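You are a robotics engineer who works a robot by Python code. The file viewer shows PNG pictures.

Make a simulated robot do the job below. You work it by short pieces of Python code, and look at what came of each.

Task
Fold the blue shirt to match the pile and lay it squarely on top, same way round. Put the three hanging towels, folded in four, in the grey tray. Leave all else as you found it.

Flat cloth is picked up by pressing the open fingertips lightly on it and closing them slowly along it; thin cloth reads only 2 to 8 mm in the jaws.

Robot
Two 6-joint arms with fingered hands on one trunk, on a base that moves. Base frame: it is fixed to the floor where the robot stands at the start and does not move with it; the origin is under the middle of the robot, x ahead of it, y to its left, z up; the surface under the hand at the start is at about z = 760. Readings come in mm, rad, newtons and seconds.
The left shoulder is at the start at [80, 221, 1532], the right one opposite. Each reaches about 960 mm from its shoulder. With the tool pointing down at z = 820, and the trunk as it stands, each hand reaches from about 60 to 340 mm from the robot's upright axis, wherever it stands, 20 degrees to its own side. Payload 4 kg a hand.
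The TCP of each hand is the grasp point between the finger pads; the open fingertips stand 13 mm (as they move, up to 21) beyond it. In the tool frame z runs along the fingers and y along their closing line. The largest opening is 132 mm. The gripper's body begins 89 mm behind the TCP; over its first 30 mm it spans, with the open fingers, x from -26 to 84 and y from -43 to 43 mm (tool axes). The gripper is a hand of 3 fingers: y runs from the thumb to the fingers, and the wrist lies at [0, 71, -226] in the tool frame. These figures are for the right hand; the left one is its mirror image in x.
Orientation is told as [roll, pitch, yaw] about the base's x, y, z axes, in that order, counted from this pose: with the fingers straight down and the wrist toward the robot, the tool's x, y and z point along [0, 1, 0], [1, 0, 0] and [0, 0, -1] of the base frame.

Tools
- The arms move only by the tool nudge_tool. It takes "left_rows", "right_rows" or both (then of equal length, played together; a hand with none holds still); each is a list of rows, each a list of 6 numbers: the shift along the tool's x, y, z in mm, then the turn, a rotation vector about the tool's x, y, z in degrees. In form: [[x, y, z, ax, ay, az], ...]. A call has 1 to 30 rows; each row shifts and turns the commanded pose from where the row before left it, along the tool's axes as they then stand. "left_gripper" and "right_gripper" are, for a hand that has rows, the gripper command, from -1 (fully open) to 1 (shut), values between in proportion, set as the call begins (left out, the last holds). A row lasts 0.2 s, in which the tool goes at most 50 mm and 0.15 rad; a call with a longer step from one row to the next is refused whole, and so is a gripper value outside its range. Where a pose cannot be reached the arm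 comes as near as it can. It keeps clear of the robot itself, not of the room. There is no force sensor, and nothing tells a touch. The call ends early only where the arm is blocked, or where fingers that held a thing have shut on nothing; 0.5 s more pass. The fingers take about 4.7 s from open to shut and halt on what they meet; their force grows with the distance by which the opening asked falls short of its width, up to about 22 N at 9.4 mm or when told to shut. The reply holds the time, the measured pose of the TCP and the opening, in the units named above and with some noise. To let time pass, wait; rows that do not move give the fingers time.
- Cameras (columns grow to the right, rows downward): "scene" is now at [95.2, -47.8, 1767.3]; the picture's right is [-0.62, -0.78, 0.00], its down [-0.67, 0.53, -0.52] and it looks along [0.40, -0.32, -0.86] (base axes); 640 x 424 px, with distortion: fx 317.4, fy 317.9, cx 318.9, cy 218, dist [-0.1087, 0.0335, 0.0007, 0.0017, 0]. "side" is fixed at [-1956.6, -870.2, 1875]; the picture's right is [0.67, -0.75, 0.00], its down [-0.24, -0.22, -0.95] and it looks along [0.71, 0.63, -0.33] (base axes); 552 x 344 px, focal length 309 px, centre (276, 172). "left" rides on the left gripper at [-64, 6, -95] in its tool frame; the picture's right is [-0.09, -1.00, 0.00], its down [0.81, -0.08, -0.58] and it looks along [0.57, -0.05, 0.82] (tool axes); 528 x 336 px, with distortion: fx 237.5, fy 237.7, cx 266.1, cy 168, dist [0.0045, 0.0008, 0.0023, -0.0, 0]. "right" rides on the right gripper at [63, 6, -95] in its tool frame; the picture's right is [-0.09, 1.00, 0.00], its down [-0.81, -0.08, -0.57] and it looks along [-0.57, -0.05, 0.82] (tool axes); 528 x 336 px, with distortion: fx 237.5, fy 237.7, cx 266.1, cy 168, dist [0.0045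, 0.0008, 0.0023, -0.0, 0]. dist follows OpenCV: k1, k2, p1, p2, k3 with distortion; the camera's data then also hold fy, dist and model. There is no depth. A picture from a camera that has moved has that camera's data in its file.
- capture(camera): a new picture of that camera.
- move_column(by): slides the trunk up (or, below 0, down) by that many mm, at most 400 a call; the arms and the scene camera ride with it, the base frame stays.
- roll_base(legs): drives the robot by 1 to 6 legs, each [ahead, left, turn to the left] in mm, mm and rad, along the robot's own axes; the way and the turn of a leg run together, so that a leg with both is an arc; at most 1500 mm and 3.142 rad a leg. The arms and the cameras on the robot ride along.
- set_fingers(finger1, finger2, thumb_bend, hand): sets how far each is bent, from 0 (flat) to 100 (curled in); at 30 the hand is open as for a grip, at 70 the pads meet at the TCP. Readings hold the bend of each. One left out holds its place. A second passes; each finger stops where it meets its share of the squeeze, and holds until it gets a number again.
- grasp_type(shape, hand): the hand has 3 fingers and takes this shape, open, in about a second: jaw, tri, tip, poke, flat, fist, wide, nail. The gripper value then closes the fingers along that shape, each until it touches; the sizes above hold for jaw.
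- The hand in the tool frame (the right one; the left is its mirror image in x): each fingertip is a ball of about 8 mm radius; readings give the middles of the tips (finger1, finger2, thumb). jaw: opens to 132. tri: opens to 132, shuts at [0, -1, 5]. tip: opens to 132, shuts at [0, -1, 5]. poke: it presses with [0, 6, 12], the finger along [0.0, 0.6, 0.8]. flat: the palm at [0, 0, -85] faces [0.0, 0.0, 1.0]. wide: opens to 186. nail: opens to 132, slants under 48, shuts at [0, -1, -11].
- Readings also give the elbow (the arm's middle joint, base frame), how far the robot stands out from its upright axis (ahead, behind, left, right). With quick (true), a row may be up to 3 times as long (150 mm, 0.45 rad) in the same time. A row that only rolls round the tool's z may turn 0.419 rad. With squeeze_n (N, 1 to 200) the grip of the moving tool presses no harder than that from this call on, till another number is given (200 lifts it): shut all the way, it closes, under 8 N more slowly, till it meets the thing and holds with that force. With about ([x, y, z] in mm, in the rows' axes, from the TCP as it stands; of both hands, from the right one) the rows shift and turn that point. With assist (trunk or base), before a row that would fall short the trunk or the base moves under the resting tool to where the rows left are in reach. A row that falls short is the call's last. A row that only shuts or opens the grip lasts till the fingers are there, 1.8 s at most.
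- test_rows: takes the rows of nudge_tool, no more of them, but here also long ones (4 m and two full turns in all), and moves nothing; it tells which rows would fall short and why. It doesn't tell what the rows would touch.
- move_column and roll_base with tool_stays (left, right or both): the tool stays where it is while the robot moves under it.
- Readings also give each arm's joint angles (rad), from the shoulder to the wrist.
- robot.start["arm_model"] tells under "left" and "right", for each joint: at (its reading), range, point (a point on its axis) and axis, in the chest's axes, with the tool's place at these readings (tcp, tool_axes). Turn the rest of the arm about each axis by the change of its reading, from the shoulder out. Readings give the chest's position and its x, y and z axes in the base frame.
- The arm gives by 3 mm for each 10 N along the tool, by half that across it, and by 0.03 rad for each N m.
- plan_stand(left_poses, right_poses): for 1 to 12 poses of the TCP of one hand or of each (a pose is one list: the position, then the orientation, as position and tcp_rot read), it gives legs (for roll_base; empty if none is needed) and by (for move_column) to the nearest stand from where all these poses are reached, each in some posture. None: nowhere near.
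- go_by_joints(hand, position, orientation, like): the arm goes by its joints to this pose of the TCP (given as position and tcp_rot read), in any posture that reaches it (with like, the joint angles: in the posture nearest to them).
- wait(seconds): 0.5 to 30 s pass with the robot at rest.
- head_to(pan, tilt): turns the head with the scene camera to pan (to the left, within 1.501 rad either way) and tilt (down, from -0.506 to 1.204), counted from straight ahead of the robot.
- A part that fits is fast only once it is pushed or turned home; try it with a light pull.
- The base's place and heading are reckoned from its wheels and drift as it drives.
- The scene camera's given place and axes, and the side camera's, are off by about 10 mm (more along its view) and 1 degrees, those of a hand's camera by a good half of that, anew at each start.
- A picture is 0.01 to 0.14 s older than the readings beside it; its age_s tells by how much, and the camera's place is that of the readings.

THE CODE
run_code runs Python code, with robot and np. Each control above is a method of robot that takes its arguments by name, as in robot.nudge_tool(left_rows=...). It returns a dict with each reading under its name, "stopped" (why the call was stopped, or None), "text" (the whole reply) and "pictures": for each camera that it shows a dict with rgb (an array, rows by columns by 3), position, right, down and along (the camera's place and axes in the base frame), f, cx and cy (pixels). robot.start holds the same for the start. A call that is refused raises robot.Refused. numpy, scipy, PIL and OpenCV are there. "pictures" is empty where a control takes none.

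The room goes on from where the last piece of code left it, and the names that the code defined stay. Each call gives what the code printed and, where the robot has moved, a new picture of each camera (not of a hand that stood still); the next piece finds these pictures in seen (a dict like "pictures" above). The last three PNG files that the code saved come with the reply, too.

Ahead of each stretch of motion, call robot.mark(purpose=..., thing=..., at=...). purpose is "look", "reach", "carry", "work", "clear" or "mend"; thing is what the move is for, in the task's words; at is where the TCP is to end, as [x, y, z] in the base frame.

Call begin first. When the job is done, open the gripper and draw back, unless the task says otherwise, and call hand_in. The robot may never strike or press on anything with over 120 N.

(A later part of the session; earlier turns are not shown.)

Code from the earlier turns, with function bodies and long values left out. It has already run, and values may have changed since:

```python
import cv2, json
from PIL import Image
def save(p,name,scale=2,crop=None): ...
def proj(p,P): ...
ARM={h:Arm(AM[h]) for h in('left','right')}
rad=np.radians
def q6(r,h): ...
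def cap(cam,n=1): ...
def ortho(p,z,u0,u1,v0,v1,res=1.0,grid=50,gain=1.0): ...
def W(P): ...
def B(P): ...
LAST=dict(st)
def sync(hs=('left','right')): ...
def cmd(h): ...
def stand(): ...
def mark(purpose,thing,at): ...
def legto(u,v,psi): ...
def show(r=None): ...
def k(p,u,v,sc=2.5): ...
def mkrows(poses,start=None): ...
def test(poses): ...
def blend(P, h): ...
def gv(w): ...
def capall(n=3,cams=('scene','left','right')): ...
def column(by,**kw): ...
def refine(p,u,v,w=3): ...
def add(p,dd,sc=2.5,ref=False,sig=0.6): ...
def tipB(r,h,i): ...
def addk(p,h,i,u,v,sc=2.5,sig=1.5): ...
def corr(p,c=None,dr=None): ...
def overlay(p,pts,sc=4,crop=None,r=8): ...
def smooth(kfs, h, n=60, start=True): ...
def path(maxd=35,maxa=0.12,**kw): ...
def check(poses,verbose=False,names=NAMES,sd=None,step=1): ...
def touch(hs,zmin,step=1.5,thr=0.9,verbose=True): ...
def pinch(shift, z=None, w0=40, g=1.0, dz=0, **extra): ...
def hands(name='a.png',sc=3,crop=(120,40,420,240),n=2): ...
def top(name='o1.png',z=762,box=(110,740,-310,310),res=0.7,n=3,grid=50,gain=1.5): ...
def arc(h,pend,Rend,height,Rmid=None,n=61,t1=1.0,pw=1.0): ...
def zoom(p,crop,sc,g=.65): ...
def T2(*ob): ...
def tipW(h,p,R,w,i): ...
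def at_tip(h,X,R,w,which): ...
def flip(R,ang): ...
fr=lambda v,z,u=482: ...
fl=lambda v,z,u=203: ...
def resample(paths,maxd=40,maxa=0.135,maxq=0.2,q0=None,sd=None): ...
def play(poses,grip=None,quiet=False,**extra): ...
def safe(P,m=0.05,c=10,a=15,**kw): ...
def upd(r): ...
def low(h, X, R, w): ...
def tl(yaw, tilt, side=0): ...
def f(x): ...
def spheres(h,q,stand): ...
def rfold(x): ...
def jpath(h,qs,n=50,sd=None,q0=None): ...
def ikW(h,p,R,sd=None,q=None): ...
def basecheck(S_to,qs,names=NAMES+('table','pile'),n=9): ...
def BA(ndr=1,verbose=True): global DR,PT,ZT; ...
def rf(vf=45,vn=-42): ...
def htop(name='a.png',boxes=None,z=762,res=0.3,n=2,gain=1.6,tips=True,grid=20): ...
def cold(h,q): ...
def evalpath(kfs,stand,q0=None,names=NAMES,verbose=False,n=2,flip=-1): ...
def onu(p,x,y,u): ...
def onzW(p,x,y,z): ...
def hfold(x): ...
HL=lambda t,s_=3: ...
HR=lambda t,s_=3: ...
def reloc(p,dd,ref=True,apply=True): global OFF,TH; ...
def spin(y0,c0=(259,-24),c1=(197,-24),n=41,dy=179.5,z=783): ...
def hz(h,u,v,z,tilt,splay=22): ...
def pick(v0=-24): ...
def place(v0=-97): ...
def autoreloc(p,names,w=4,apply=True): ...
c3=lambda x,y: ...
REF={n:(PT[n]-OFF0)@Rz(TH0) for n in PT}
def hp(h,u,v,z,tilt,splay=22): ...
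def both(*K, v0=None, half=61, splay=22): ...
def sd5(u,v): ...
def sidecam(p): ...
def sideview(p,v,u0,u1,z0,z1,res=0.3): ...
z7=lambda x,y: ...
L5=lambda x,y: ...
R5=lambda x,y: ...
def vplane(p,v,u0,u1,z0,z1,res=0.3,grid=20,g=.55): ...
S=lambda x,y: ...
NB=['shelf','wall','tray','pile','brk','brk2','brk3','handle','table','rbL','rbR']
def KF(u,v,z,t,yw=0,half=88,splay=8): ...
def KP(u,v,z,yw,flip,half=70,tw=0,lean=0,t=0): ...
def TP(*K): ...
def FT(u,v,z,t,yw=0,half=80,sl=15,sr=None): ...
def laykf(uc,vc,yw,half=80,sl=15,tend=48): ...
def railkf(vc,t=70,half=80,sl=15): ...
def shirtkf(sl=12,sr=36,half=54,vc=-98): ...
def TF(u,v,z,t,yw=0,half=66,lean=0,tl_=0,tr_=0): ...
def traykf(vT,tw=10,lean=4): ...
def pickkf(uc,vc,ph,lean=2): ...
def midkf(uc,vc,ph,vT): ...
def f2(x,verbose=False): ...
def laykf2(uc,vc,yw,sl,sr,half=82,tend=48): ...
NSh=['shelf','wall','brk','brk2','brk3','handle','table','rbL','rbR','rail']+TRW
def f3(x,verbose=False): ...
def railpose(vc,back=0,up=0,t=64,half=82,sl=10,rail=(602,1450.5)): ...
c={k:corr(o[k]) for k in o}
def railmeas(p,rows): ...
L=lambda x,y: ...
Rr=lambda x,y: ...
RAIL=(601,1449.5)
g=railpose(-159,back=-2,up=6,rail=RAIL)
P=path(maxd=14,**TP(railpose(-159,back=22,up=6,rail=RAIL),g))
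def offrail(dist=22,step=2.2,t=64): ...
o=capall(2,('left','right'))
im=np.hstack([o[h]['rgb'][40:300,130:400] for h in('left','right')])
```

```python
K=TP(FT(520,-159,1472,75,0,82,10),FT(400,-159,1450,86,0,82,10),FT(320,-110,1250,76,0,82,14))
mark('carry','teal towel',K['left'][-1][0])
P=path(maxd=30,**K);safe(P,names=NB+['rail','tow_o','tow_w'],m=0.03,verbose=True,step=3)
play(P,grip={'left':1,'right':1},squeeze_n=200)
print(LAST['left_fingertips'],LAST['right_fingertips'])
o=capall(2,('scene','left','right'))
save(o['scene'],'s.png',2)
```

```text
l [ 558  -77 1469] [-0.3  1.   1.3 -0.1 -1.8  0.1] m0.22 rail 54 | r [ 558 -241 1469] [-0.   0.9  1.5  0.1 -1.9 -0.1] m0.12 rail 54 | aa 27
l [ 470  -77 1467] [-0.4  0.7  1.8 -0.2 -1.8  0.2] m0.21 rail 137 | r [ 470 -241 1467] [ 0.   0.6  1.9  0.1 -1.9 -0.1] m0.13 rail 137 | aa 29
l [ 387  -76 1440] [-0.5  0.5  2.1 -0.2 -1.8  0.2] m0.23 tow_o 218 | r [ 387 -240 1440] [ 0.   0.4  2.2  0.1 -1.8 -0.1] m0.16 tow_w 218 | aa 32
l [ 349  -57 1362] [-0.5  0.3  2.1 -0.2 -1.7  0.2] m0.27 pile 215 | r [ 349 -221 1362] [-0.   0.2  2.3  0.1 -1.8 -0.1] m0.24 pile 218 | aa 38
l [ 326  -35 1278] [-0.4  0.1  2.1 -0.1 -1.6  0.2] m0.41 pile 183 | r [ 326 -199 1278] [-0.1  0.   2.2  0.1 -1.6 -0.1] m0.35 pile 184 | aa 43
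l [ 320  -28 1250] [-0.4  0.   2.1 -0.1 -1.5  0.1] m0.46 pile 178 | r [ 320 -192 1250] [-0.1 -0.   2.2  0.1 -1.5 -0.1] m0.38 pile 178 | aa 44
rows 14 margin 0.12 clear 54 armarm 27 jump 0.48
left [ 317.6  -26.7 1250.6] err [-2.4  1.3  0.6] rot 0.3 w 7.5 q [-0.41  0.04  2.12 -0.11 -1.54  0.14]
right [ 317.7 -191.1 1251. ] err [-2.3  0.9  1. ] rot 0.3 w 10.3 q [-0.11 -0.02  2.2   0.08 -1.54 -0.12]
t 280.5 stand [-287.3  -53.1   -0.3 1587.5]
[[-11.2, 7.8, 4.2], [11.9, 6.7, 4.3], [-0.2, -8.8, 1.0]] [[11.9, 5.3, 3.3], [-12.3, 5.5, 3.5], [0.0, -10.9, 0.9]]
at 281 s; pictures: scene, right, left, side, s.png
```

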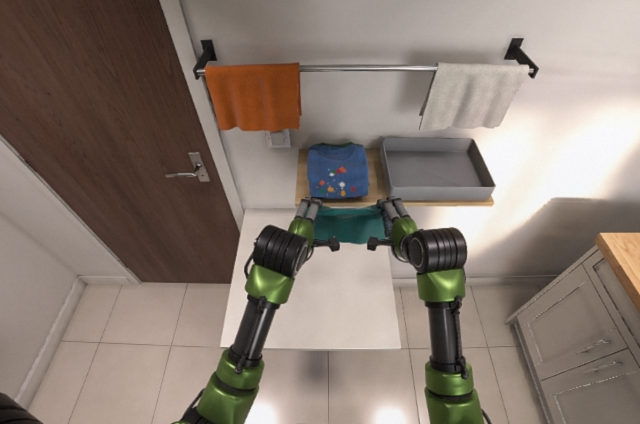

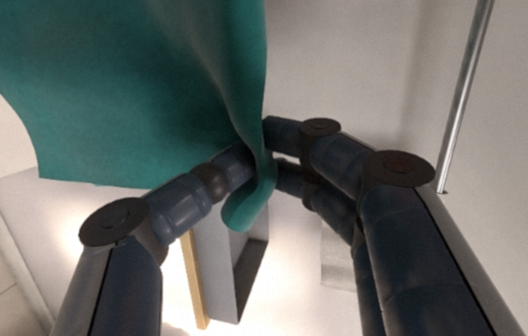

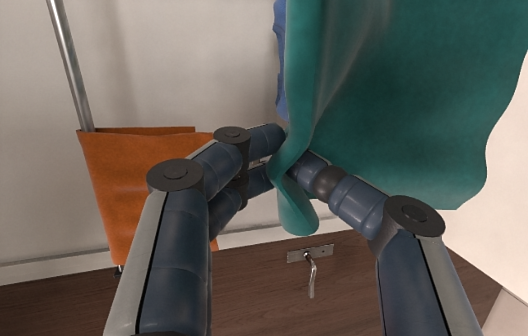

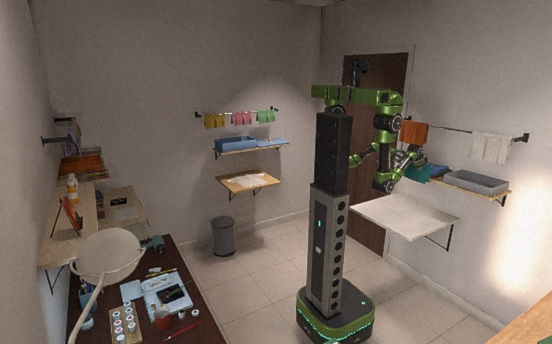

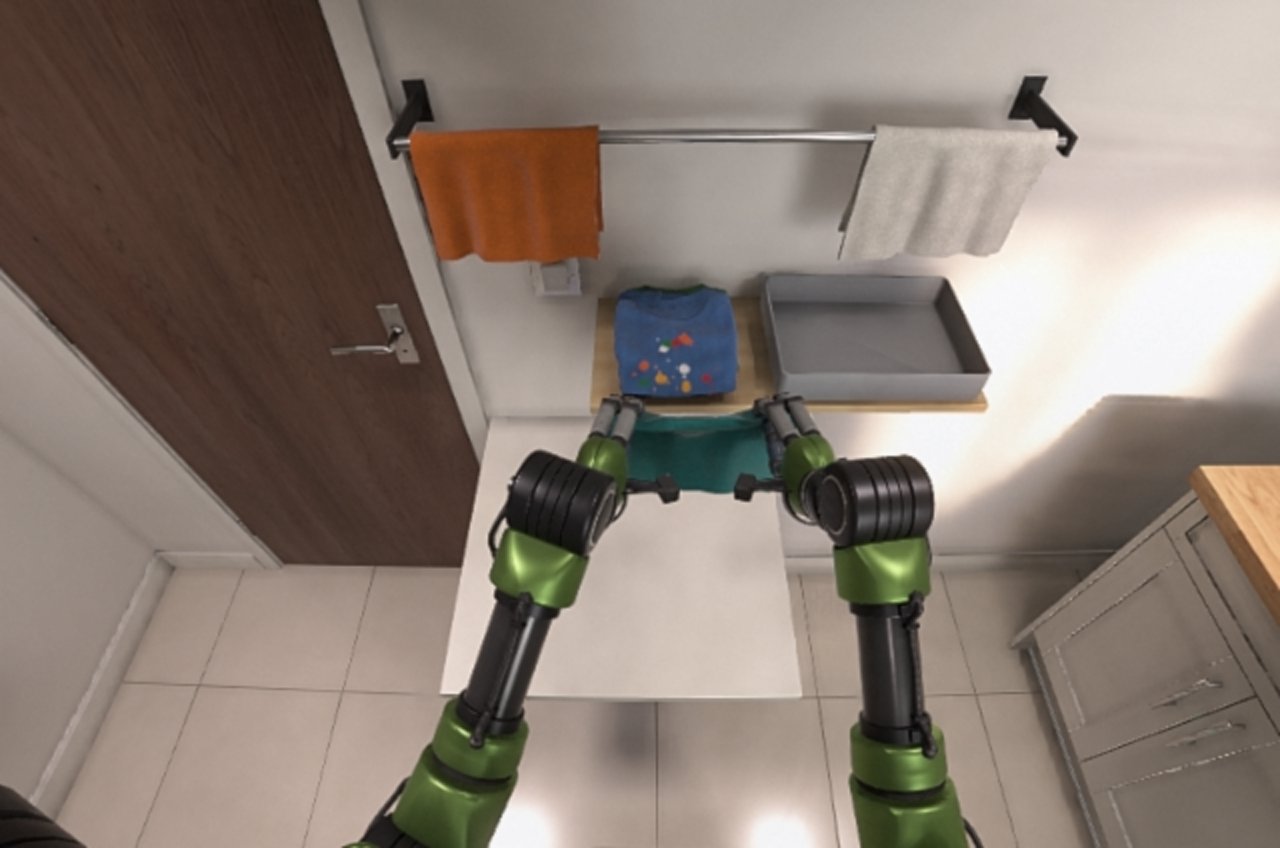

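```python
c={k:corr(o[k]) for k in o}
print([onzW(c['left'],457,209,z).round(0) for z in(1080,1090,1100,1110)])
print([onzW(c['right'],40,178,z).round(0) for z in(1080,1090,1100,1110)])
print([onzW(c['scene'],350,245,z).round(0) for z in(1080,1090,1100,1110)])
def laypath(uc,vc,yw,sl,sr,half=82,tend=48,zend=786,hang=160):
    d=np.array([np.cos(rad(yw)),np.sin(rad(yw))]);C=np.array([uc,vc])
    return [FT(*(C+d*105),760+hang+35,66,yw,half,sl,sr),FT(*(C+d*85),760+hang-12,62,yw,half,sl,sr),FT(*(C+d*10),850,55,yw,half,sl,sr),FT(*(C-d*72),zend,tend,yw,half,sl,sr)]
for S_ in((-200,-15,0,1588),(-200,0,0,1588),(-190,0,0,1588)):
  for sl,sr in((14,14),(14,25),(20,30)):
    print(S_,sl,sr,'%.2f %.0f %.0f'%evalpath(laypath(280,120,-22,sl,sr),S_,names=NB,n=1)[:3],'shirt %.2f %.0f %.0f'%evalpath(shirtkf(),S_,names=NSh,n=1)[:3])
```

```text
[array([ 340.,   37., 1080.]), array([ 333.,   32., 1090.]), array([ 327.,   27., 1100.]), array([ 320.,   21., 1110.])]
[array([ 327., -220., 1080.]), array([ 322., -217., 1090.]), array([ 316., -213., 1100.]), array([ 310., -210., 1110.])]
[array([ 323., -122., 1080.]), array([ 317., -121., 1090.]), array([ 310., -121., 1100.]), array([ 303., -120., 1110.])]
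(-200, -15, 0, 1588) 14 14 0.29 8 31 shirt 0.44 6 24
(-200, -15, 0, 1588) 14 25 0.41 8 49 shirt 0.44 6 24
(-200, -15, 0, 1588) 20 30 0.46 8 67 shirt 0.44 6 24
(-200, 0, 0, 1588) 14 14 0.37 8 31 shirt 0.43 6 24
(-200, 0, 0, 1588) 14 25 0.48 8 49 shirt 0.43 6 24
(-200, 0, 0, 1588) 20 30 0.51 8 67 shirt 0.43 6 24
(-190, 0, 0, 1588) 14 14 0.40 8 31 shirt 0.41 6 24
(-190, 0, 0, 1588) 14 25 0.50 8 49 shirt 0.41 6 24
(-190, 0, 0, 1588) 20 30 0.54 8 67 shirt 0.41 6 24
at 281 s; pictures: none, as the robot has not moved
```

```python
K=laypath(282,120,-22,14,24)
mark('carry','teal towel',K[-1]['left'][0])
S1=(-195,0,0,1588)
basecheck(S1,{h:q6(LAST,h) for h in ARM},names=NB)
upd(robot.roll_base(legs=[legto(*S1[:3])]));sync();show()
def relo(n=3,pts=('tabFL','tabFR','shFL','trayFR'),apply=True):
    p=cap('scene',n);p['cam']='scene';q=corr(p);dd={}
    for k in pts:
        dd[k]=tuple(proj(q,B(REF[k]))[0])
    print({k:np.round(v,1) for k,v in dd.items()});return p,dd
p,dd=relo()
im=(255*(p['rgb']/255.)**.7).astype(np.uint8);im=cv2.resize(im,None,fx=2,fy=2,interpolation=cv2.INTER_CUBIC)
for k in('tabFL','tabFR','tabBL','tabBR','shFL','shBL','trayFR','trayBL','trayBR','orBL'):
    x,y=proj(corr(p),B(REF[k]))[0];cv2.circle(im,(int(2*x+.5),int(2*y+.5)),5,(255,0,0),1)
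Image.fromarray(im).save('s.png')
```

```text
[([-287, -53, 0], 'pile', 185), ([-275, -47, 0], 'pile', 173), ([-263, -40, 0], 'pile', 162), ([-252, -34, 0], 'pile', 151), ([-240, -27, 0], 'pile', 140), ([-228, -21, 0], 'pile', 130), ([-216, -14, 0], 'pile', 119), ([-204, -8, 0], 'pile', 109), ([-192, -1, 0], 'pile', 99)]
left [ 411.8   26.5 1251.8] err [0. 0. 0.] rot 0.0 w 7.5 q [-0.41  0.04  2.12 -0.11 -1.54  0.14]
right [ 412.4 -137.5 1251.6] err [0. 0. 0.] rot 0.0 w 10.3 q [-0.11 -0.02  2.2   0.08 -1.54 -0.12]
t 283.3 stand [-193.8   -2.4   -0.4 1587.6]
{'tabFL': array([231.5, 377.2]), 'tabFR': array([422. , 378.4]), 'shFL': array([312.8, 228.1]), 'trayFR': array([524.9, 211.2])}
at 284 s; pictures: scene, right, left, side, s.png
```

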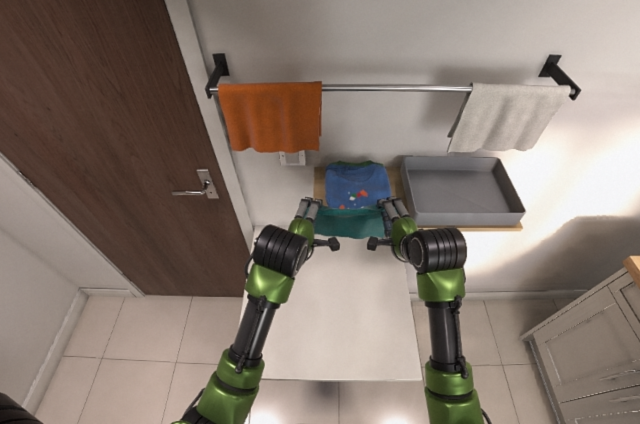

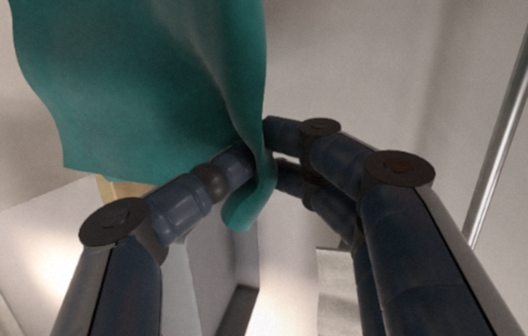

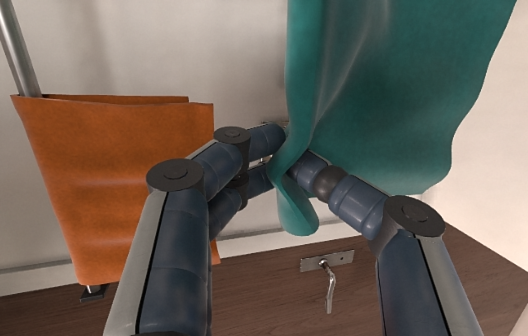

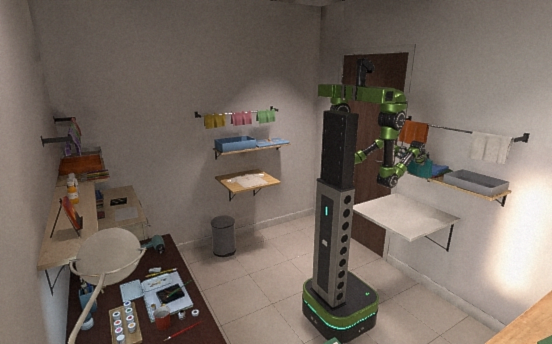

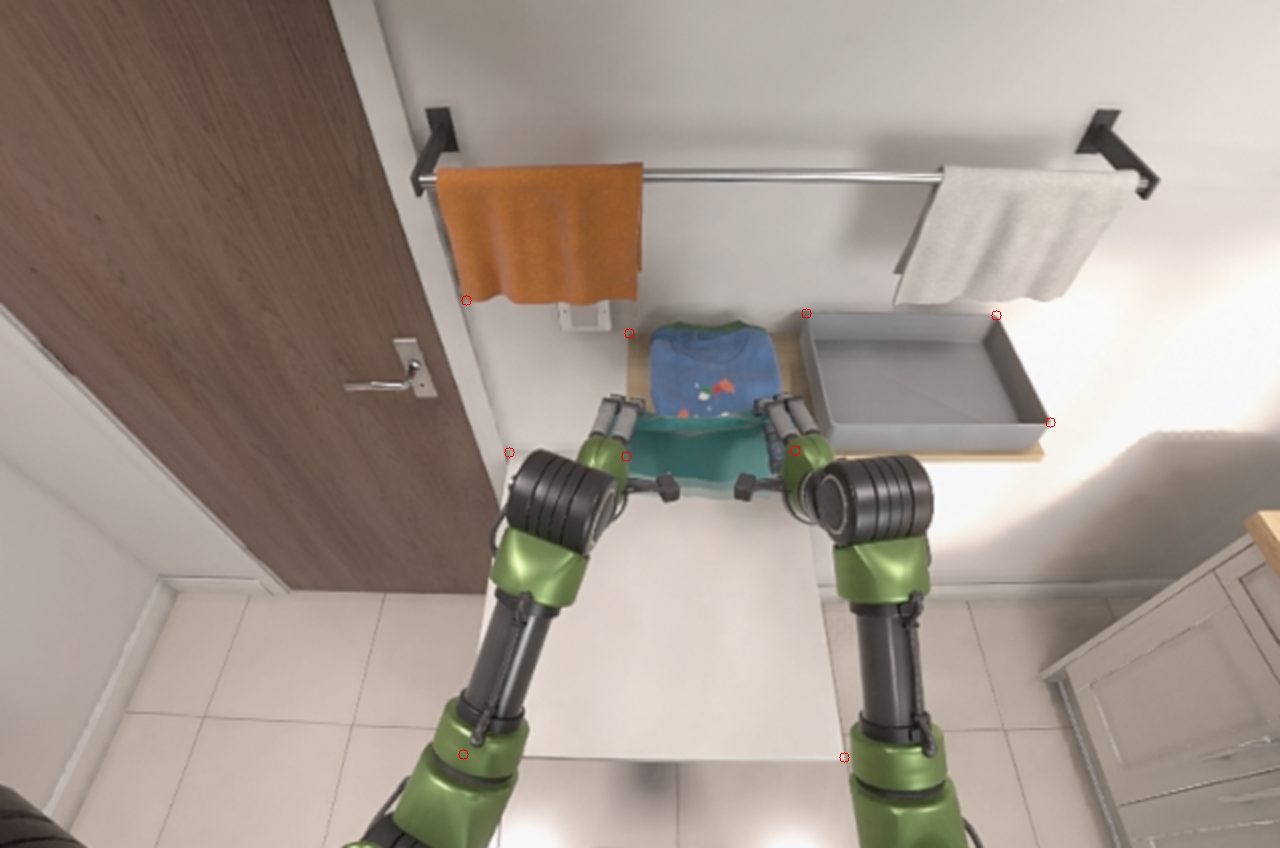

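```python
K=laypath(282,120,-22,14,24,hang=165)
P=path(maxd=32,**TP(FT(385,20,1100,72,-10,82,14,19),*K));safe(P,names=NB,c=3,verbose=True,step=4)
play(P)
o=capall(2,('scene','left','right'));c={k:corr(o[k]) for k in o}
Image.fromarray(ortho(c['scene'],765,110,480,-120,320,0.45,50,1.3)).save('o1.png')
```

```text
l [ 408   40 1225] [-0.4 -0.   2.1 -0.1 -1.5  0.1] m0.48 pile 98 | r [ 404 -124 1225] [-0.2 -0.1  2.1  0.  -1.5 -0.1] m0.42 pile 91 | aa 45
l [ 399   93 1118] [-0.1 -0.1  1.9  0.1 -1.3 -0.3] m0.66 shelf 103 | r [ 375  -70 1118] [-0.4 -0.1  1.9 -0.1 -1.2  0.2] m0.62 pile 93 | aa 52
l [ 406  140 1009] [ 0.1 -0.   1.6  0.3 -1.1 -0.7] m0.89 shelf 117 | r [ 357  -15 1009] [-0.6 -0.1  1.6 -0.3 -1.1  0.6] m0.74 shelf 113 | aa 56
l [381 168 900] [ 0.1  0.   1.2  0.3 -1.  -0.9] m0.87 table 113 | r [320  16 900] [-0.7  0.   1.2 -0.3 -1.   0.8] m0.86 table 113 | aa 57
l [291 205 824] [ 0.2 -0.   1.1  0.2 -1.  -0.9] m0.80 table 43 | r [230  53 824] [-0.9  0.1  1.  -0.2 -0.9  1. ] m0.66 table 43 | aa 51
l [246 223 786] [ 0.3 -0.1  1.   0.1 -0.9 -1. ] m0.72 table 8 | r [185  71 786] [-1.   0.1  0.8 -0.1 -0.9  1.1] m0.47 table 8 | aa 47
rows 19 margin 0.42 clear 8 armarm 45 jump 0.41
left [247.8 223.2 784.2] err [ 1.8  0.2 -1.8] rot 0.2 w 7.0 q [ 0.28 -0.07  1.05  0.14 -0.9  -0.99]
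right [187.5  71.  784.5] err [ 2.9  0.  -1.5] rot 0.2 w 9.5 q [-1.01  0.13  0.81 -0.15 -0.87  1.07]
t 292.5 stand [-191.5    0.3   -0.4 1587.6]
at 293 s; pictures: scene, right, left, side, o1.png
```

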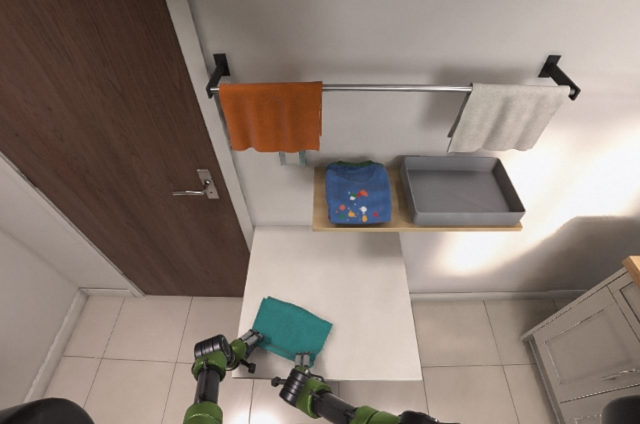

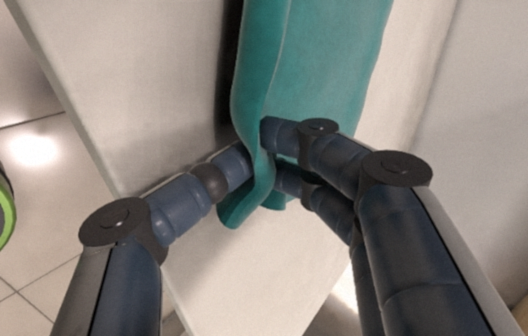

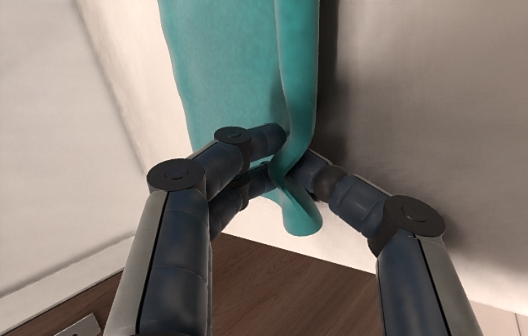

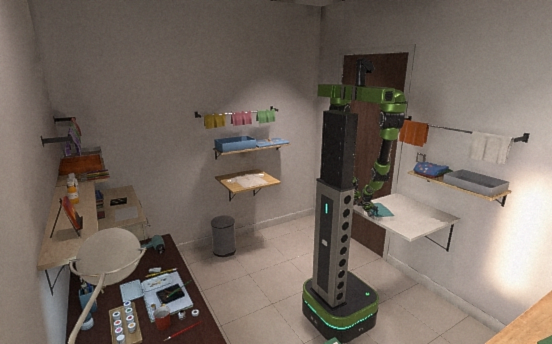

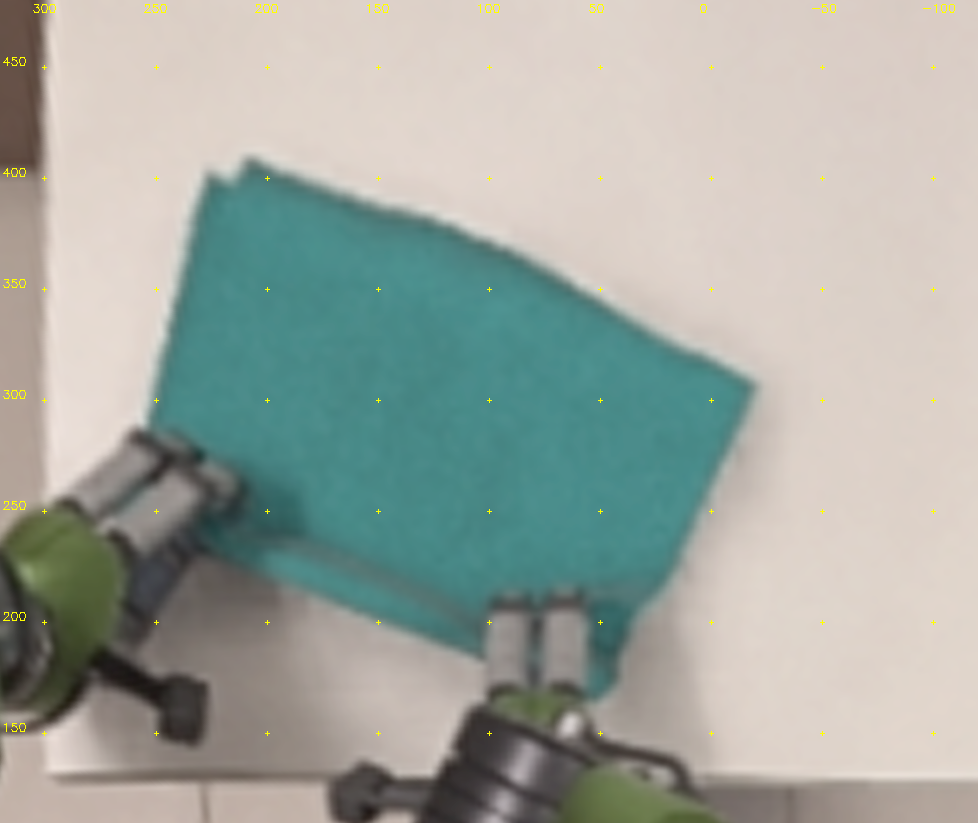

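```python
def letgo(yw,w=30,back=34,rows=5):
    P={h:[(cmd(h)[0]+cmd(h)[1][:,1]*(w/2-4)*min(1,(i+1)/rows),cmd(h)[1]) for i in range(rows)] for h in('left','right')}
    play(P,grip={'left':gv(w),'right':gv(w)},quiet=True)
    d=np.array([np.cos(rad(yw)),np.sin(rad(yw)),0])
    return {h:[(cmd(h)[0]-d*back*.5,cmd(h)[1]),(cmd(h)[0]-d*back,cmd(h)[1])] for h in('left','right')}
mark('clear','teal towel',cmd('left')[0]+np.array([-30,12,10]))
K=letgo(-22)
P=path(maxd=12,**K);play(P,quiet=True)
SH=dict(half=54,sl=12,sr=36)
pre=FT(432,-97,1132,80,0,**SH)
mark('mend','blue shirt (lay it again, further in)',pre['left'][0])
P=path(maxd=42,**TP(FT(210,80,900,60,-15,85,14,28),FT(340,-50,1090,76,-4,66,13,33),pre));safe(P,names=NB,c=3,verbose=True,step=4)
play(P,grip={'left':gv(46),'right':gv(46)})
o=capall(3,('scene','left','right'));c={k:corr(o[k]) for k in o}
Image.fromarray(ortho(c['scene'],765,110,480,-120,320,0.45,50,1.3)).save('o1.png')
save(np.hstack([zoom(o['left'],(180,0,400,260),3.5,.5),zoom(o['right'],(130,0,350,260),3.5,.5)]),'a.png',1)
```

```text
l [221 220 814] [ 0.3 -0.2  1.3  0.2 -0.9 -1. ] m0.55 table 34 | r [163  64 814] [-1.1 -0.   1.1 -0.2 -1.   1.1] m0.70 table 35 | aa 55
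l [242 139 932] [-0.  -0.4  1.7  0.2 -0.9 -0.5] m0.26 table 143 | r [204 -23 932] [-0.8 -0.4  1.7 -0.2 -1.   0.6] m0.77 table 143 | aa 70
l [ 301   61 1038] [-0.4 -0.3  1.9 -0.  -1.   0. ] m0.50 shelf 169 | r [ 281  -84 1038] [-0.3 -0.4  1.9  0.1 -1.  -0.2] m0.44 pile 184 | aa 58
l [ 398  -27 1123] [-0.6 -0.   1.8 -0.2 -1.1  0.3] m0.78 pile 73 | r [ 397 -143 1123] [ 0.1 -0.1  1.9  0.4 -1.2 -0.7] m0.71 pile 70 | aa 37
l [ 432  -43 1132] [-0.6  0.1  1.7 -0.3 -1.1  0.4] m0.88 pile 40 | r [ 432 -151 1132] [ 0.1  0.   1.8  0.5 -1.3 -0.8] m0.75 pile 35 | aa 31
rows 14 margin 0.26 clear 34 armarm 31 jump 0.75
left [ 435.   -43.1 1129.5] err [ 3.  -0.1 -2.5] rot 0.1 w 45.3 q [-0.57  0.06  1.69 -0.26 -1.09  0.4 ]
right [ 435.8 -151.6 1129.3] err [ 3.8 -0.6 -2.7] rot 0.2 w 46.2 q [ 0.13  0.    1.76  0.48 -1.25 -0.8 ]
t 299.6 stand [-190.9   -1.6   -0.4 1587.5]
at 300 s; pictures: scene, right, left, side, o1.png, a.png
```

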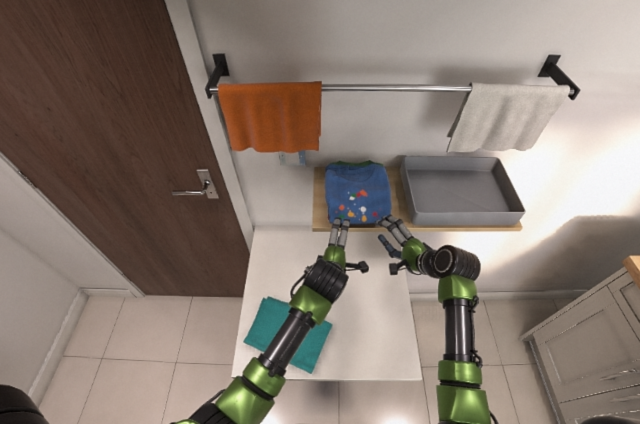

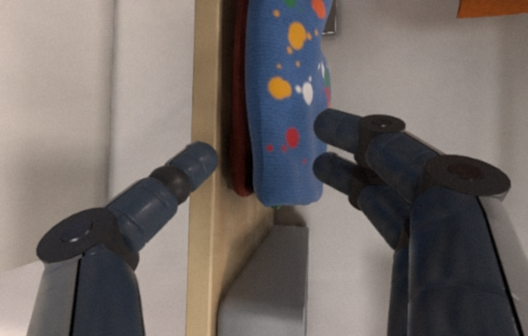

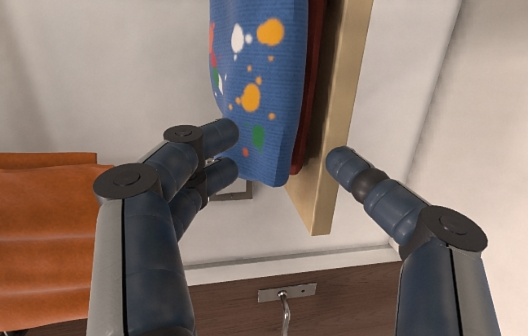

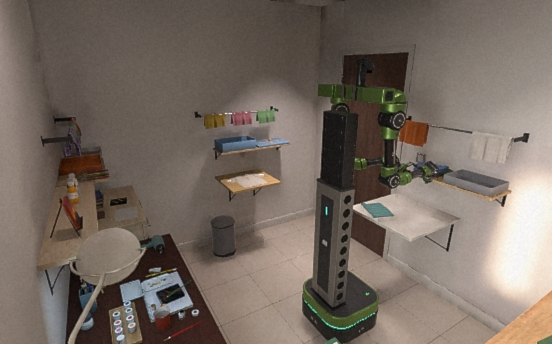

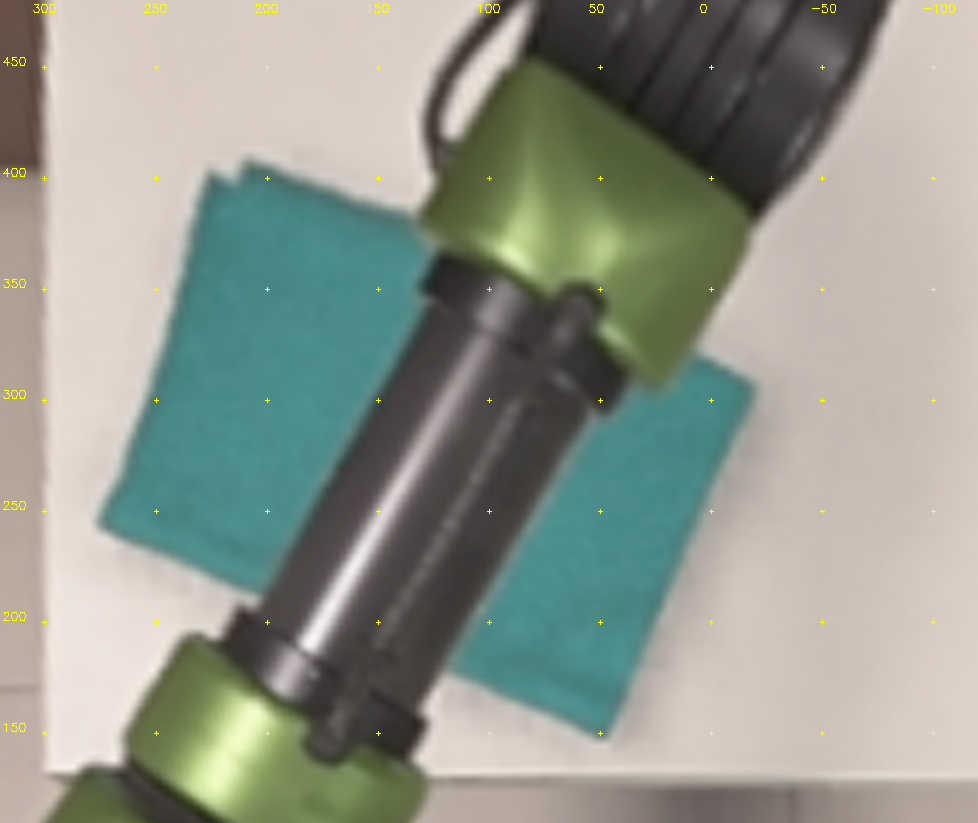

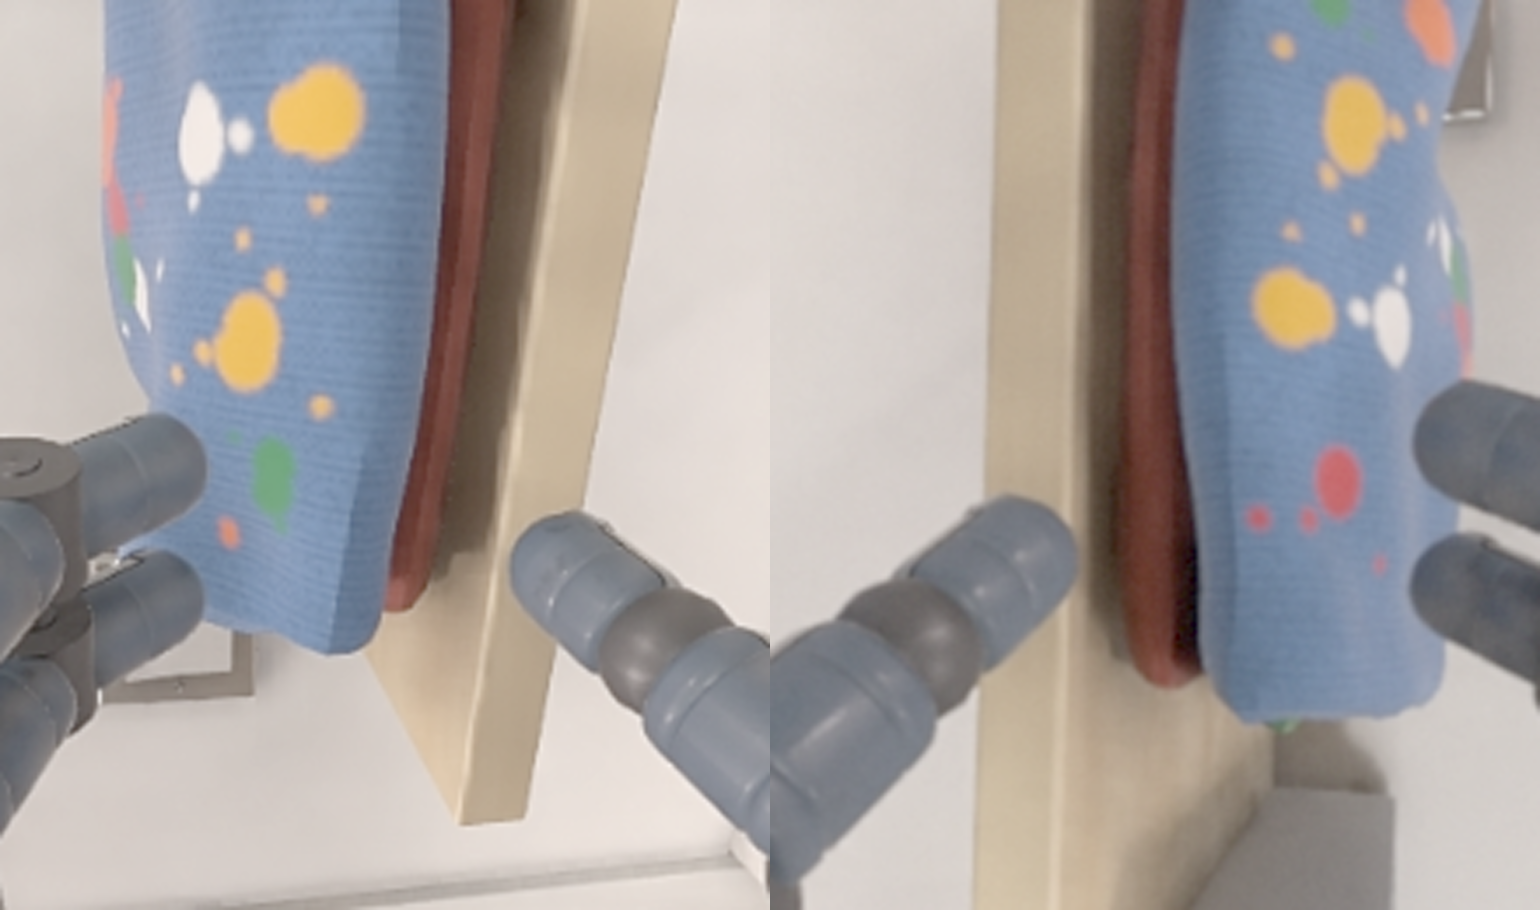

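```python
sync()
L=lambda x,y:(c['left'],180+(x+.5)/3.5-.5,(y+.5)/3.5-.5)
Rr=lambda x,y:(c['right'],130+(x-770+.5)/3.5-.5,(y+.5)/3.5-.5)
print('yellow',T2(L(318,112),Rr(1293,308)),'small',T2(L(318,205),Rr(1291,231)),'small2',T2(L(321,407),Rr(1283,46)),'white',T2(L(200,135),Rr(1392,325)))
print('shelf corner',onzW(*L(460,822),1090).round(1), 'edge R',onzW(*Rr(1078,300),1090).round(1))
for x,y in[(440,250),(415,480),(360,480),(330,652)]: print('L',[onu(*L(x,y),u).round(0) for u in(463,470,478)])
for x,y in[(1172,250),(1200,560),(1235,560),(1240,720)]: print('R',[onu(*Rr(x,y),u).round(0) for u in(463,470,478)])
for x,y in[(432,520)]: print('red L',[onu(*L(x,y),u).round(0) for u in(478,485,492)])
for x,y in[(1150,520)]: print('red R',[onu(*Rr(x,y),u).round(0) for u in(478,485,492)])
for h in ARM: print(h,[W(tipB(LAST,h,i)).round(0) for i in range(3)])
```

```text
yellow (array([ 468.6, -107.2, 1131.2]), [0.4, 0.4]) small (array([ 468.1,  -94. , 1130.6]), [0.4, 0.4]) small2 (array([ 468.5,  -61. , 1128.2]), [0.5, 0.5]) white (array([ 487.8, -104.6, 1148.2]), [0.6, 0.6])
shelf corner [ 469.8   35.7 1090. ] edge R [ 470.5 -103.6 1090. ]
L [array([ 463.,  -88., 1111.]), array([ 470.,  -88., 1109.]), array([ 478.,  -88., 1106.])]
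L [array([ 463.,  -49., 1112.]), array([ 470.,  -47., 1109.]), array([ 478.,  -45., 1106.])]
L [array([ 463.,  -49., 1122.]), array([ 470.,  -47., 1120.]), array([ 478.,  -45., 1118.])]
L [array([ 463.,  -14., 1126.]), array([ 470.,  -11., 1124.]), array([ 478.,   -6., 1122.])]
R [array([ 463.,  -98., 1110.]), array([ 470.,  -95., 1108.]), array([ 478.,  -92., 1106.])]
R [array([ 463., -152., 1117.]), array([ 470., -152., 1115.]), array([ 478., -151., 1113.])]
R [array([ 463., -152., 1123.]), array([ 470., -152., 1121.]), array([ 478., -151., 1120.])]
R [array([ 463., -179., 1125.]), array([ 470., -180., 1123.]), array([ 478., -181., 1122.])]
red L [array([ 478.,  -36., 1102.]), array([ 485.,  -34., 1099.]), array([ 492.,  -31., 1097.])]
red R [array([ 478., -144., 1103.]), array([ 485., -143., 1101.]), array([ 492., -143., 1098.])]
left [array([ 443.,  -57., 1159.]), array([ 447.,  -34., 1159.]), array([ 433.,  -43., 1097.])]
right [array([ 438., -136., 1158.]), array([ 451., -154., 1159.]), array([ 435., -153., 1097.])]
at 300 s; pictures: none, as the robot has not moved
```

```python
K=TP(FT(464,-97,1132.5,80,0,**SH),FT(474,-97,1139,80,0,**SH),FT(481,-97,1148,80,0,**SH),FT(486,-97,1153,80,0,**SH))
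mark('reach','blue shirt (fold)',(486,-43,1132))
P=path(maxd=8,**K);safe(P,names=NSh,c=-10)
play(P)
o=capall(2,('left','right'))
save(np.hstack([zoom(o['left'],(180,0,400,260),3.5,.5),zoom(o['right'],(130,0,350,260),3.5,.5)]),'a.png',1)
```

```text
rows 8 margin 0.73 clear 20 armarm 31 jump 0.04
left [ 485.2  -42.2 1154. ] err [-0.8  0.8  1. ] rot 0.1 w 46.2 q [-0.5   0.18  1.61 -0.21 -1.12  0.32]
right [ 484.8 -151.  1153.9] err [-1.2 -0.   0.9] rot 0.1 w 46.2 q [ 0.12  0.13  1.67  0.47 -1.29 -0.76]
t 302.7 stand [-190.    -1.9   -0.4 1587.5]
at 303 s; pictures: scene, right, left, side, a.png
```

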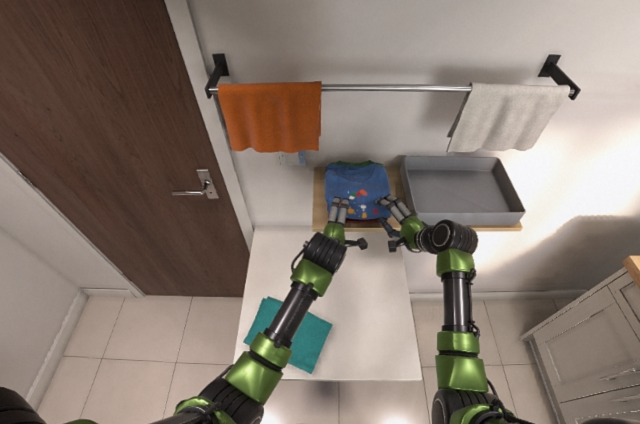

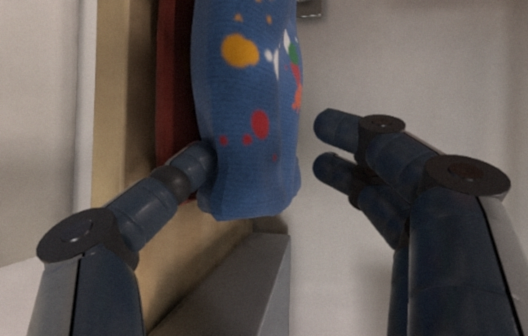

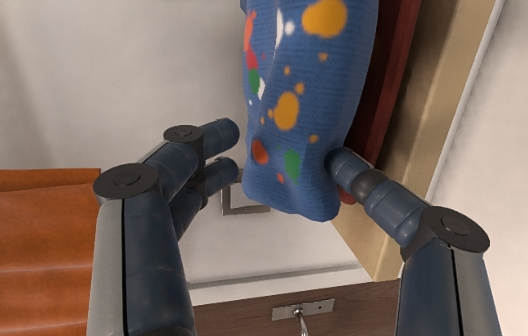

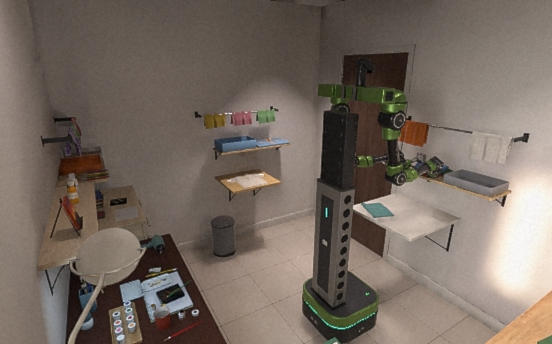

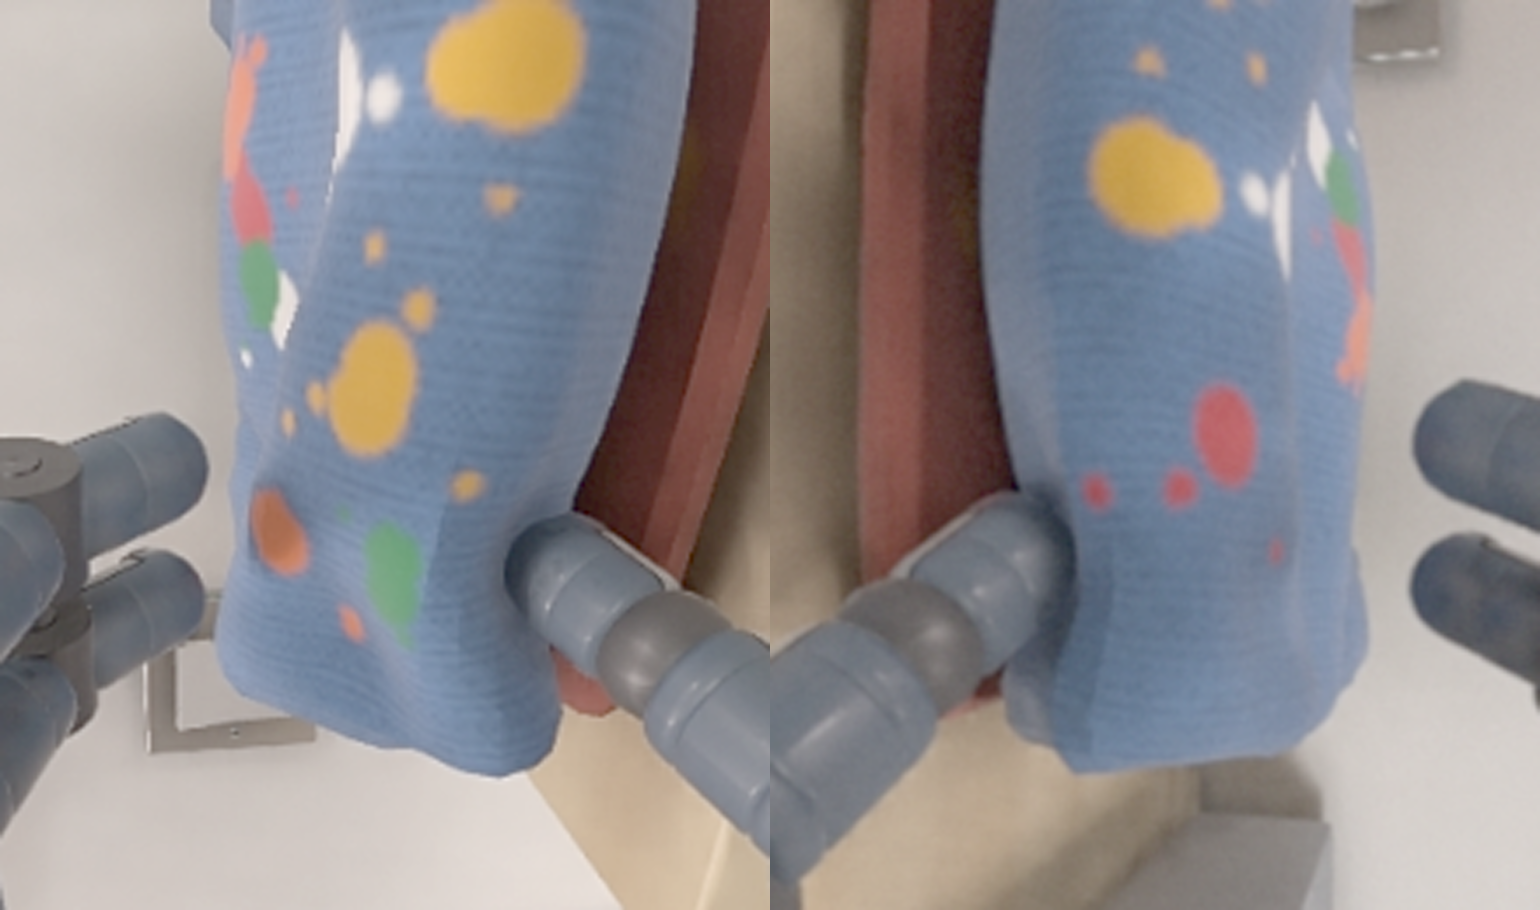

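```python
P=path(maxd=7,maxa=.06,**TP(FT(471,-97,1165,90,0,**SH)));play(P)
o=capall(2,('left','right'))
save(np.hstack([zoom(o['left'],(180,0,400,260),3.5,.5),zoom(o['right'],(130,0,350,260),3.5,.5)]),'a.png',1)
```

```text
left [ 470.8  -42.3 1165.9] err [-0.2  0.7  0.9] rot 0.5 w 45.5 q [-0.53  0.1   1.64 -0.31 -0.93  0.41]
right [ 470.  -150.7 1166.1] err [-1.   0.3  1.1] rot 0.3 w 46.4 q [ 0.15  0.06  1.69  0.63 -1.13 -0.87]
t 303.8 stand [-190.6   -1.7   -0.4 1587.6]
at 304 s; pictures: scene, right, left, side, a.png
```

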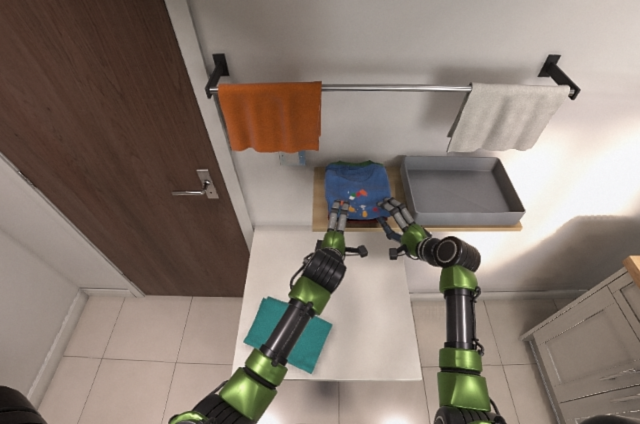

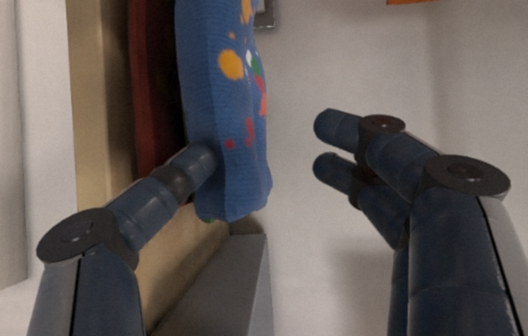

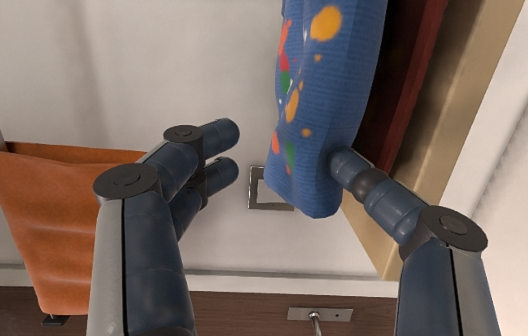

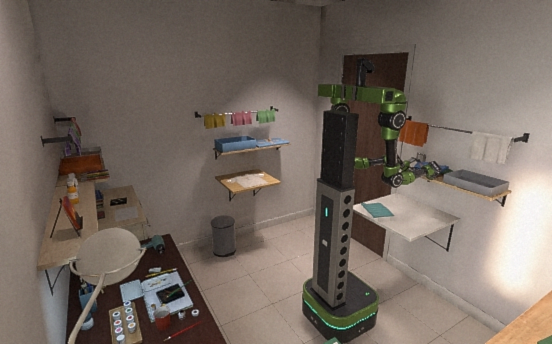

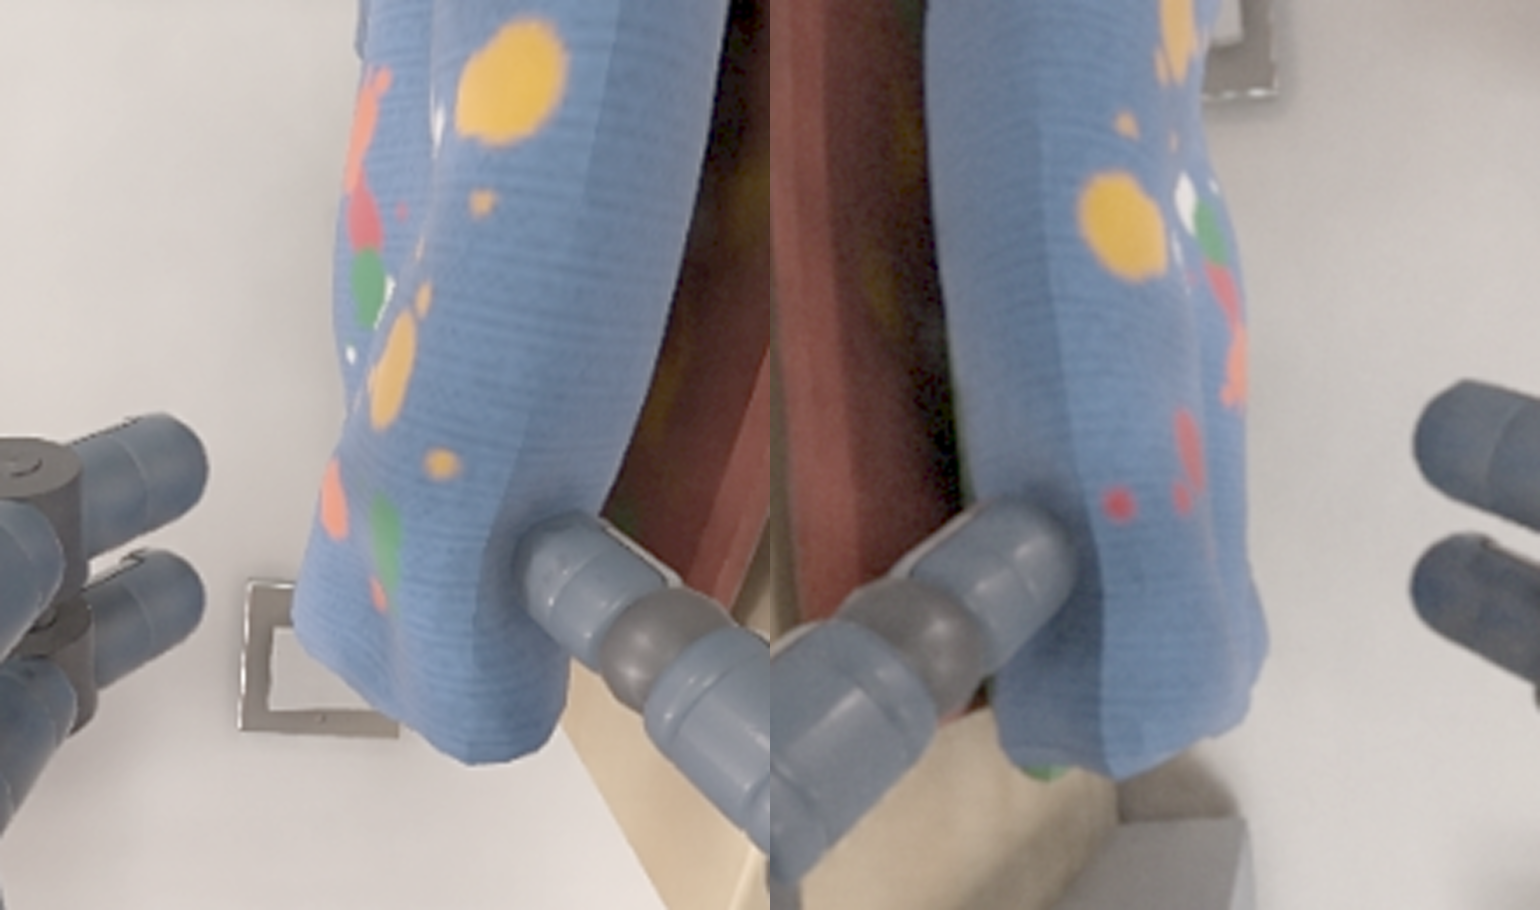

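```python
P={}
for h in ARM:
    p,R=cmd(h);n=8
    P[h]=[(p+(R[:,1]*-15+np.array([5,0,0]))*min(1,(i+1)/n),R) for i in range(n+2)]
play(P,grip={'left':1,'right':1});print(LAST['left_fingertips'],LAST['right_fingertips'])
mark('carry','blue shirt',(478,-43,1185))
P=path(maxd=12,maxa=.06,**TP(FT(478,-97,1185,78,0,**SH)));play(P)
print(LAST['left_fingertips'],LAST['right_fingertips'])
o=capall(2,('scene','left','right'))
save(np.hstack([zoom(o['left'],(180,0,400,260),3.5,.5),zoom(o['right'],(130,0,350,260),3.5,.5)]),'a.png',1)
save(zoom(o['scene'],(300,140,420,240),8,.55),'s.png',1)
```

```text
left [ 475.   -42.4 1150.4] err [-1.   0.6  0.4] rot 0.5 w 0.0 q [-0.53  0.11  1.58 -0.32 -0.88  0.42]
right [ 474.9 -150.9 1150.9] err [-1.1  0.1  0.9] rot 0.2 w 0.0 q [ 0.14  0.07  1.63  0.64 -1.09 -0.9 ]
t 306.5 stand [-190.3   -1.8   -0.4 1587.5]
[[-11.9, 10.2, 6.0], [12.8, 10.5, 5.8], [-0.1, -8.5, 4.5]] [[11.9, 6.1, 6.2], [-11.6, 9.3, 6.3], [0.8, -10.8, 5.4]]
left [ 477.4  -43.4 1186.4] err [-0.6 -0.4  1.4] rot 0.2 w 0.0 q [-0.51  0.19  1.72 -0.19 -1.27  0.3 ]
right [ 476.5 -150.9 1186.1] err [-1.5  0.1  1.1] rot 0.3 w 0.0 q [ 0.11  0.14  1.78  0.44 -1.41 -0.7 ]
t 308.1 stand [-190.    -1.9   -0.4 1587.6]
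[[-11.9, 10.2, 6.0], [12.8, 10.5, 5.8], [-0.1, -8.5, 4.5]] [[12.3, 4.5, 6.5], [-11.6, 9.3, 6.3], [0.8, -10.8, 5.4]]
at 308 s; pictures: scene, right, left, side, a.png, s.png
```

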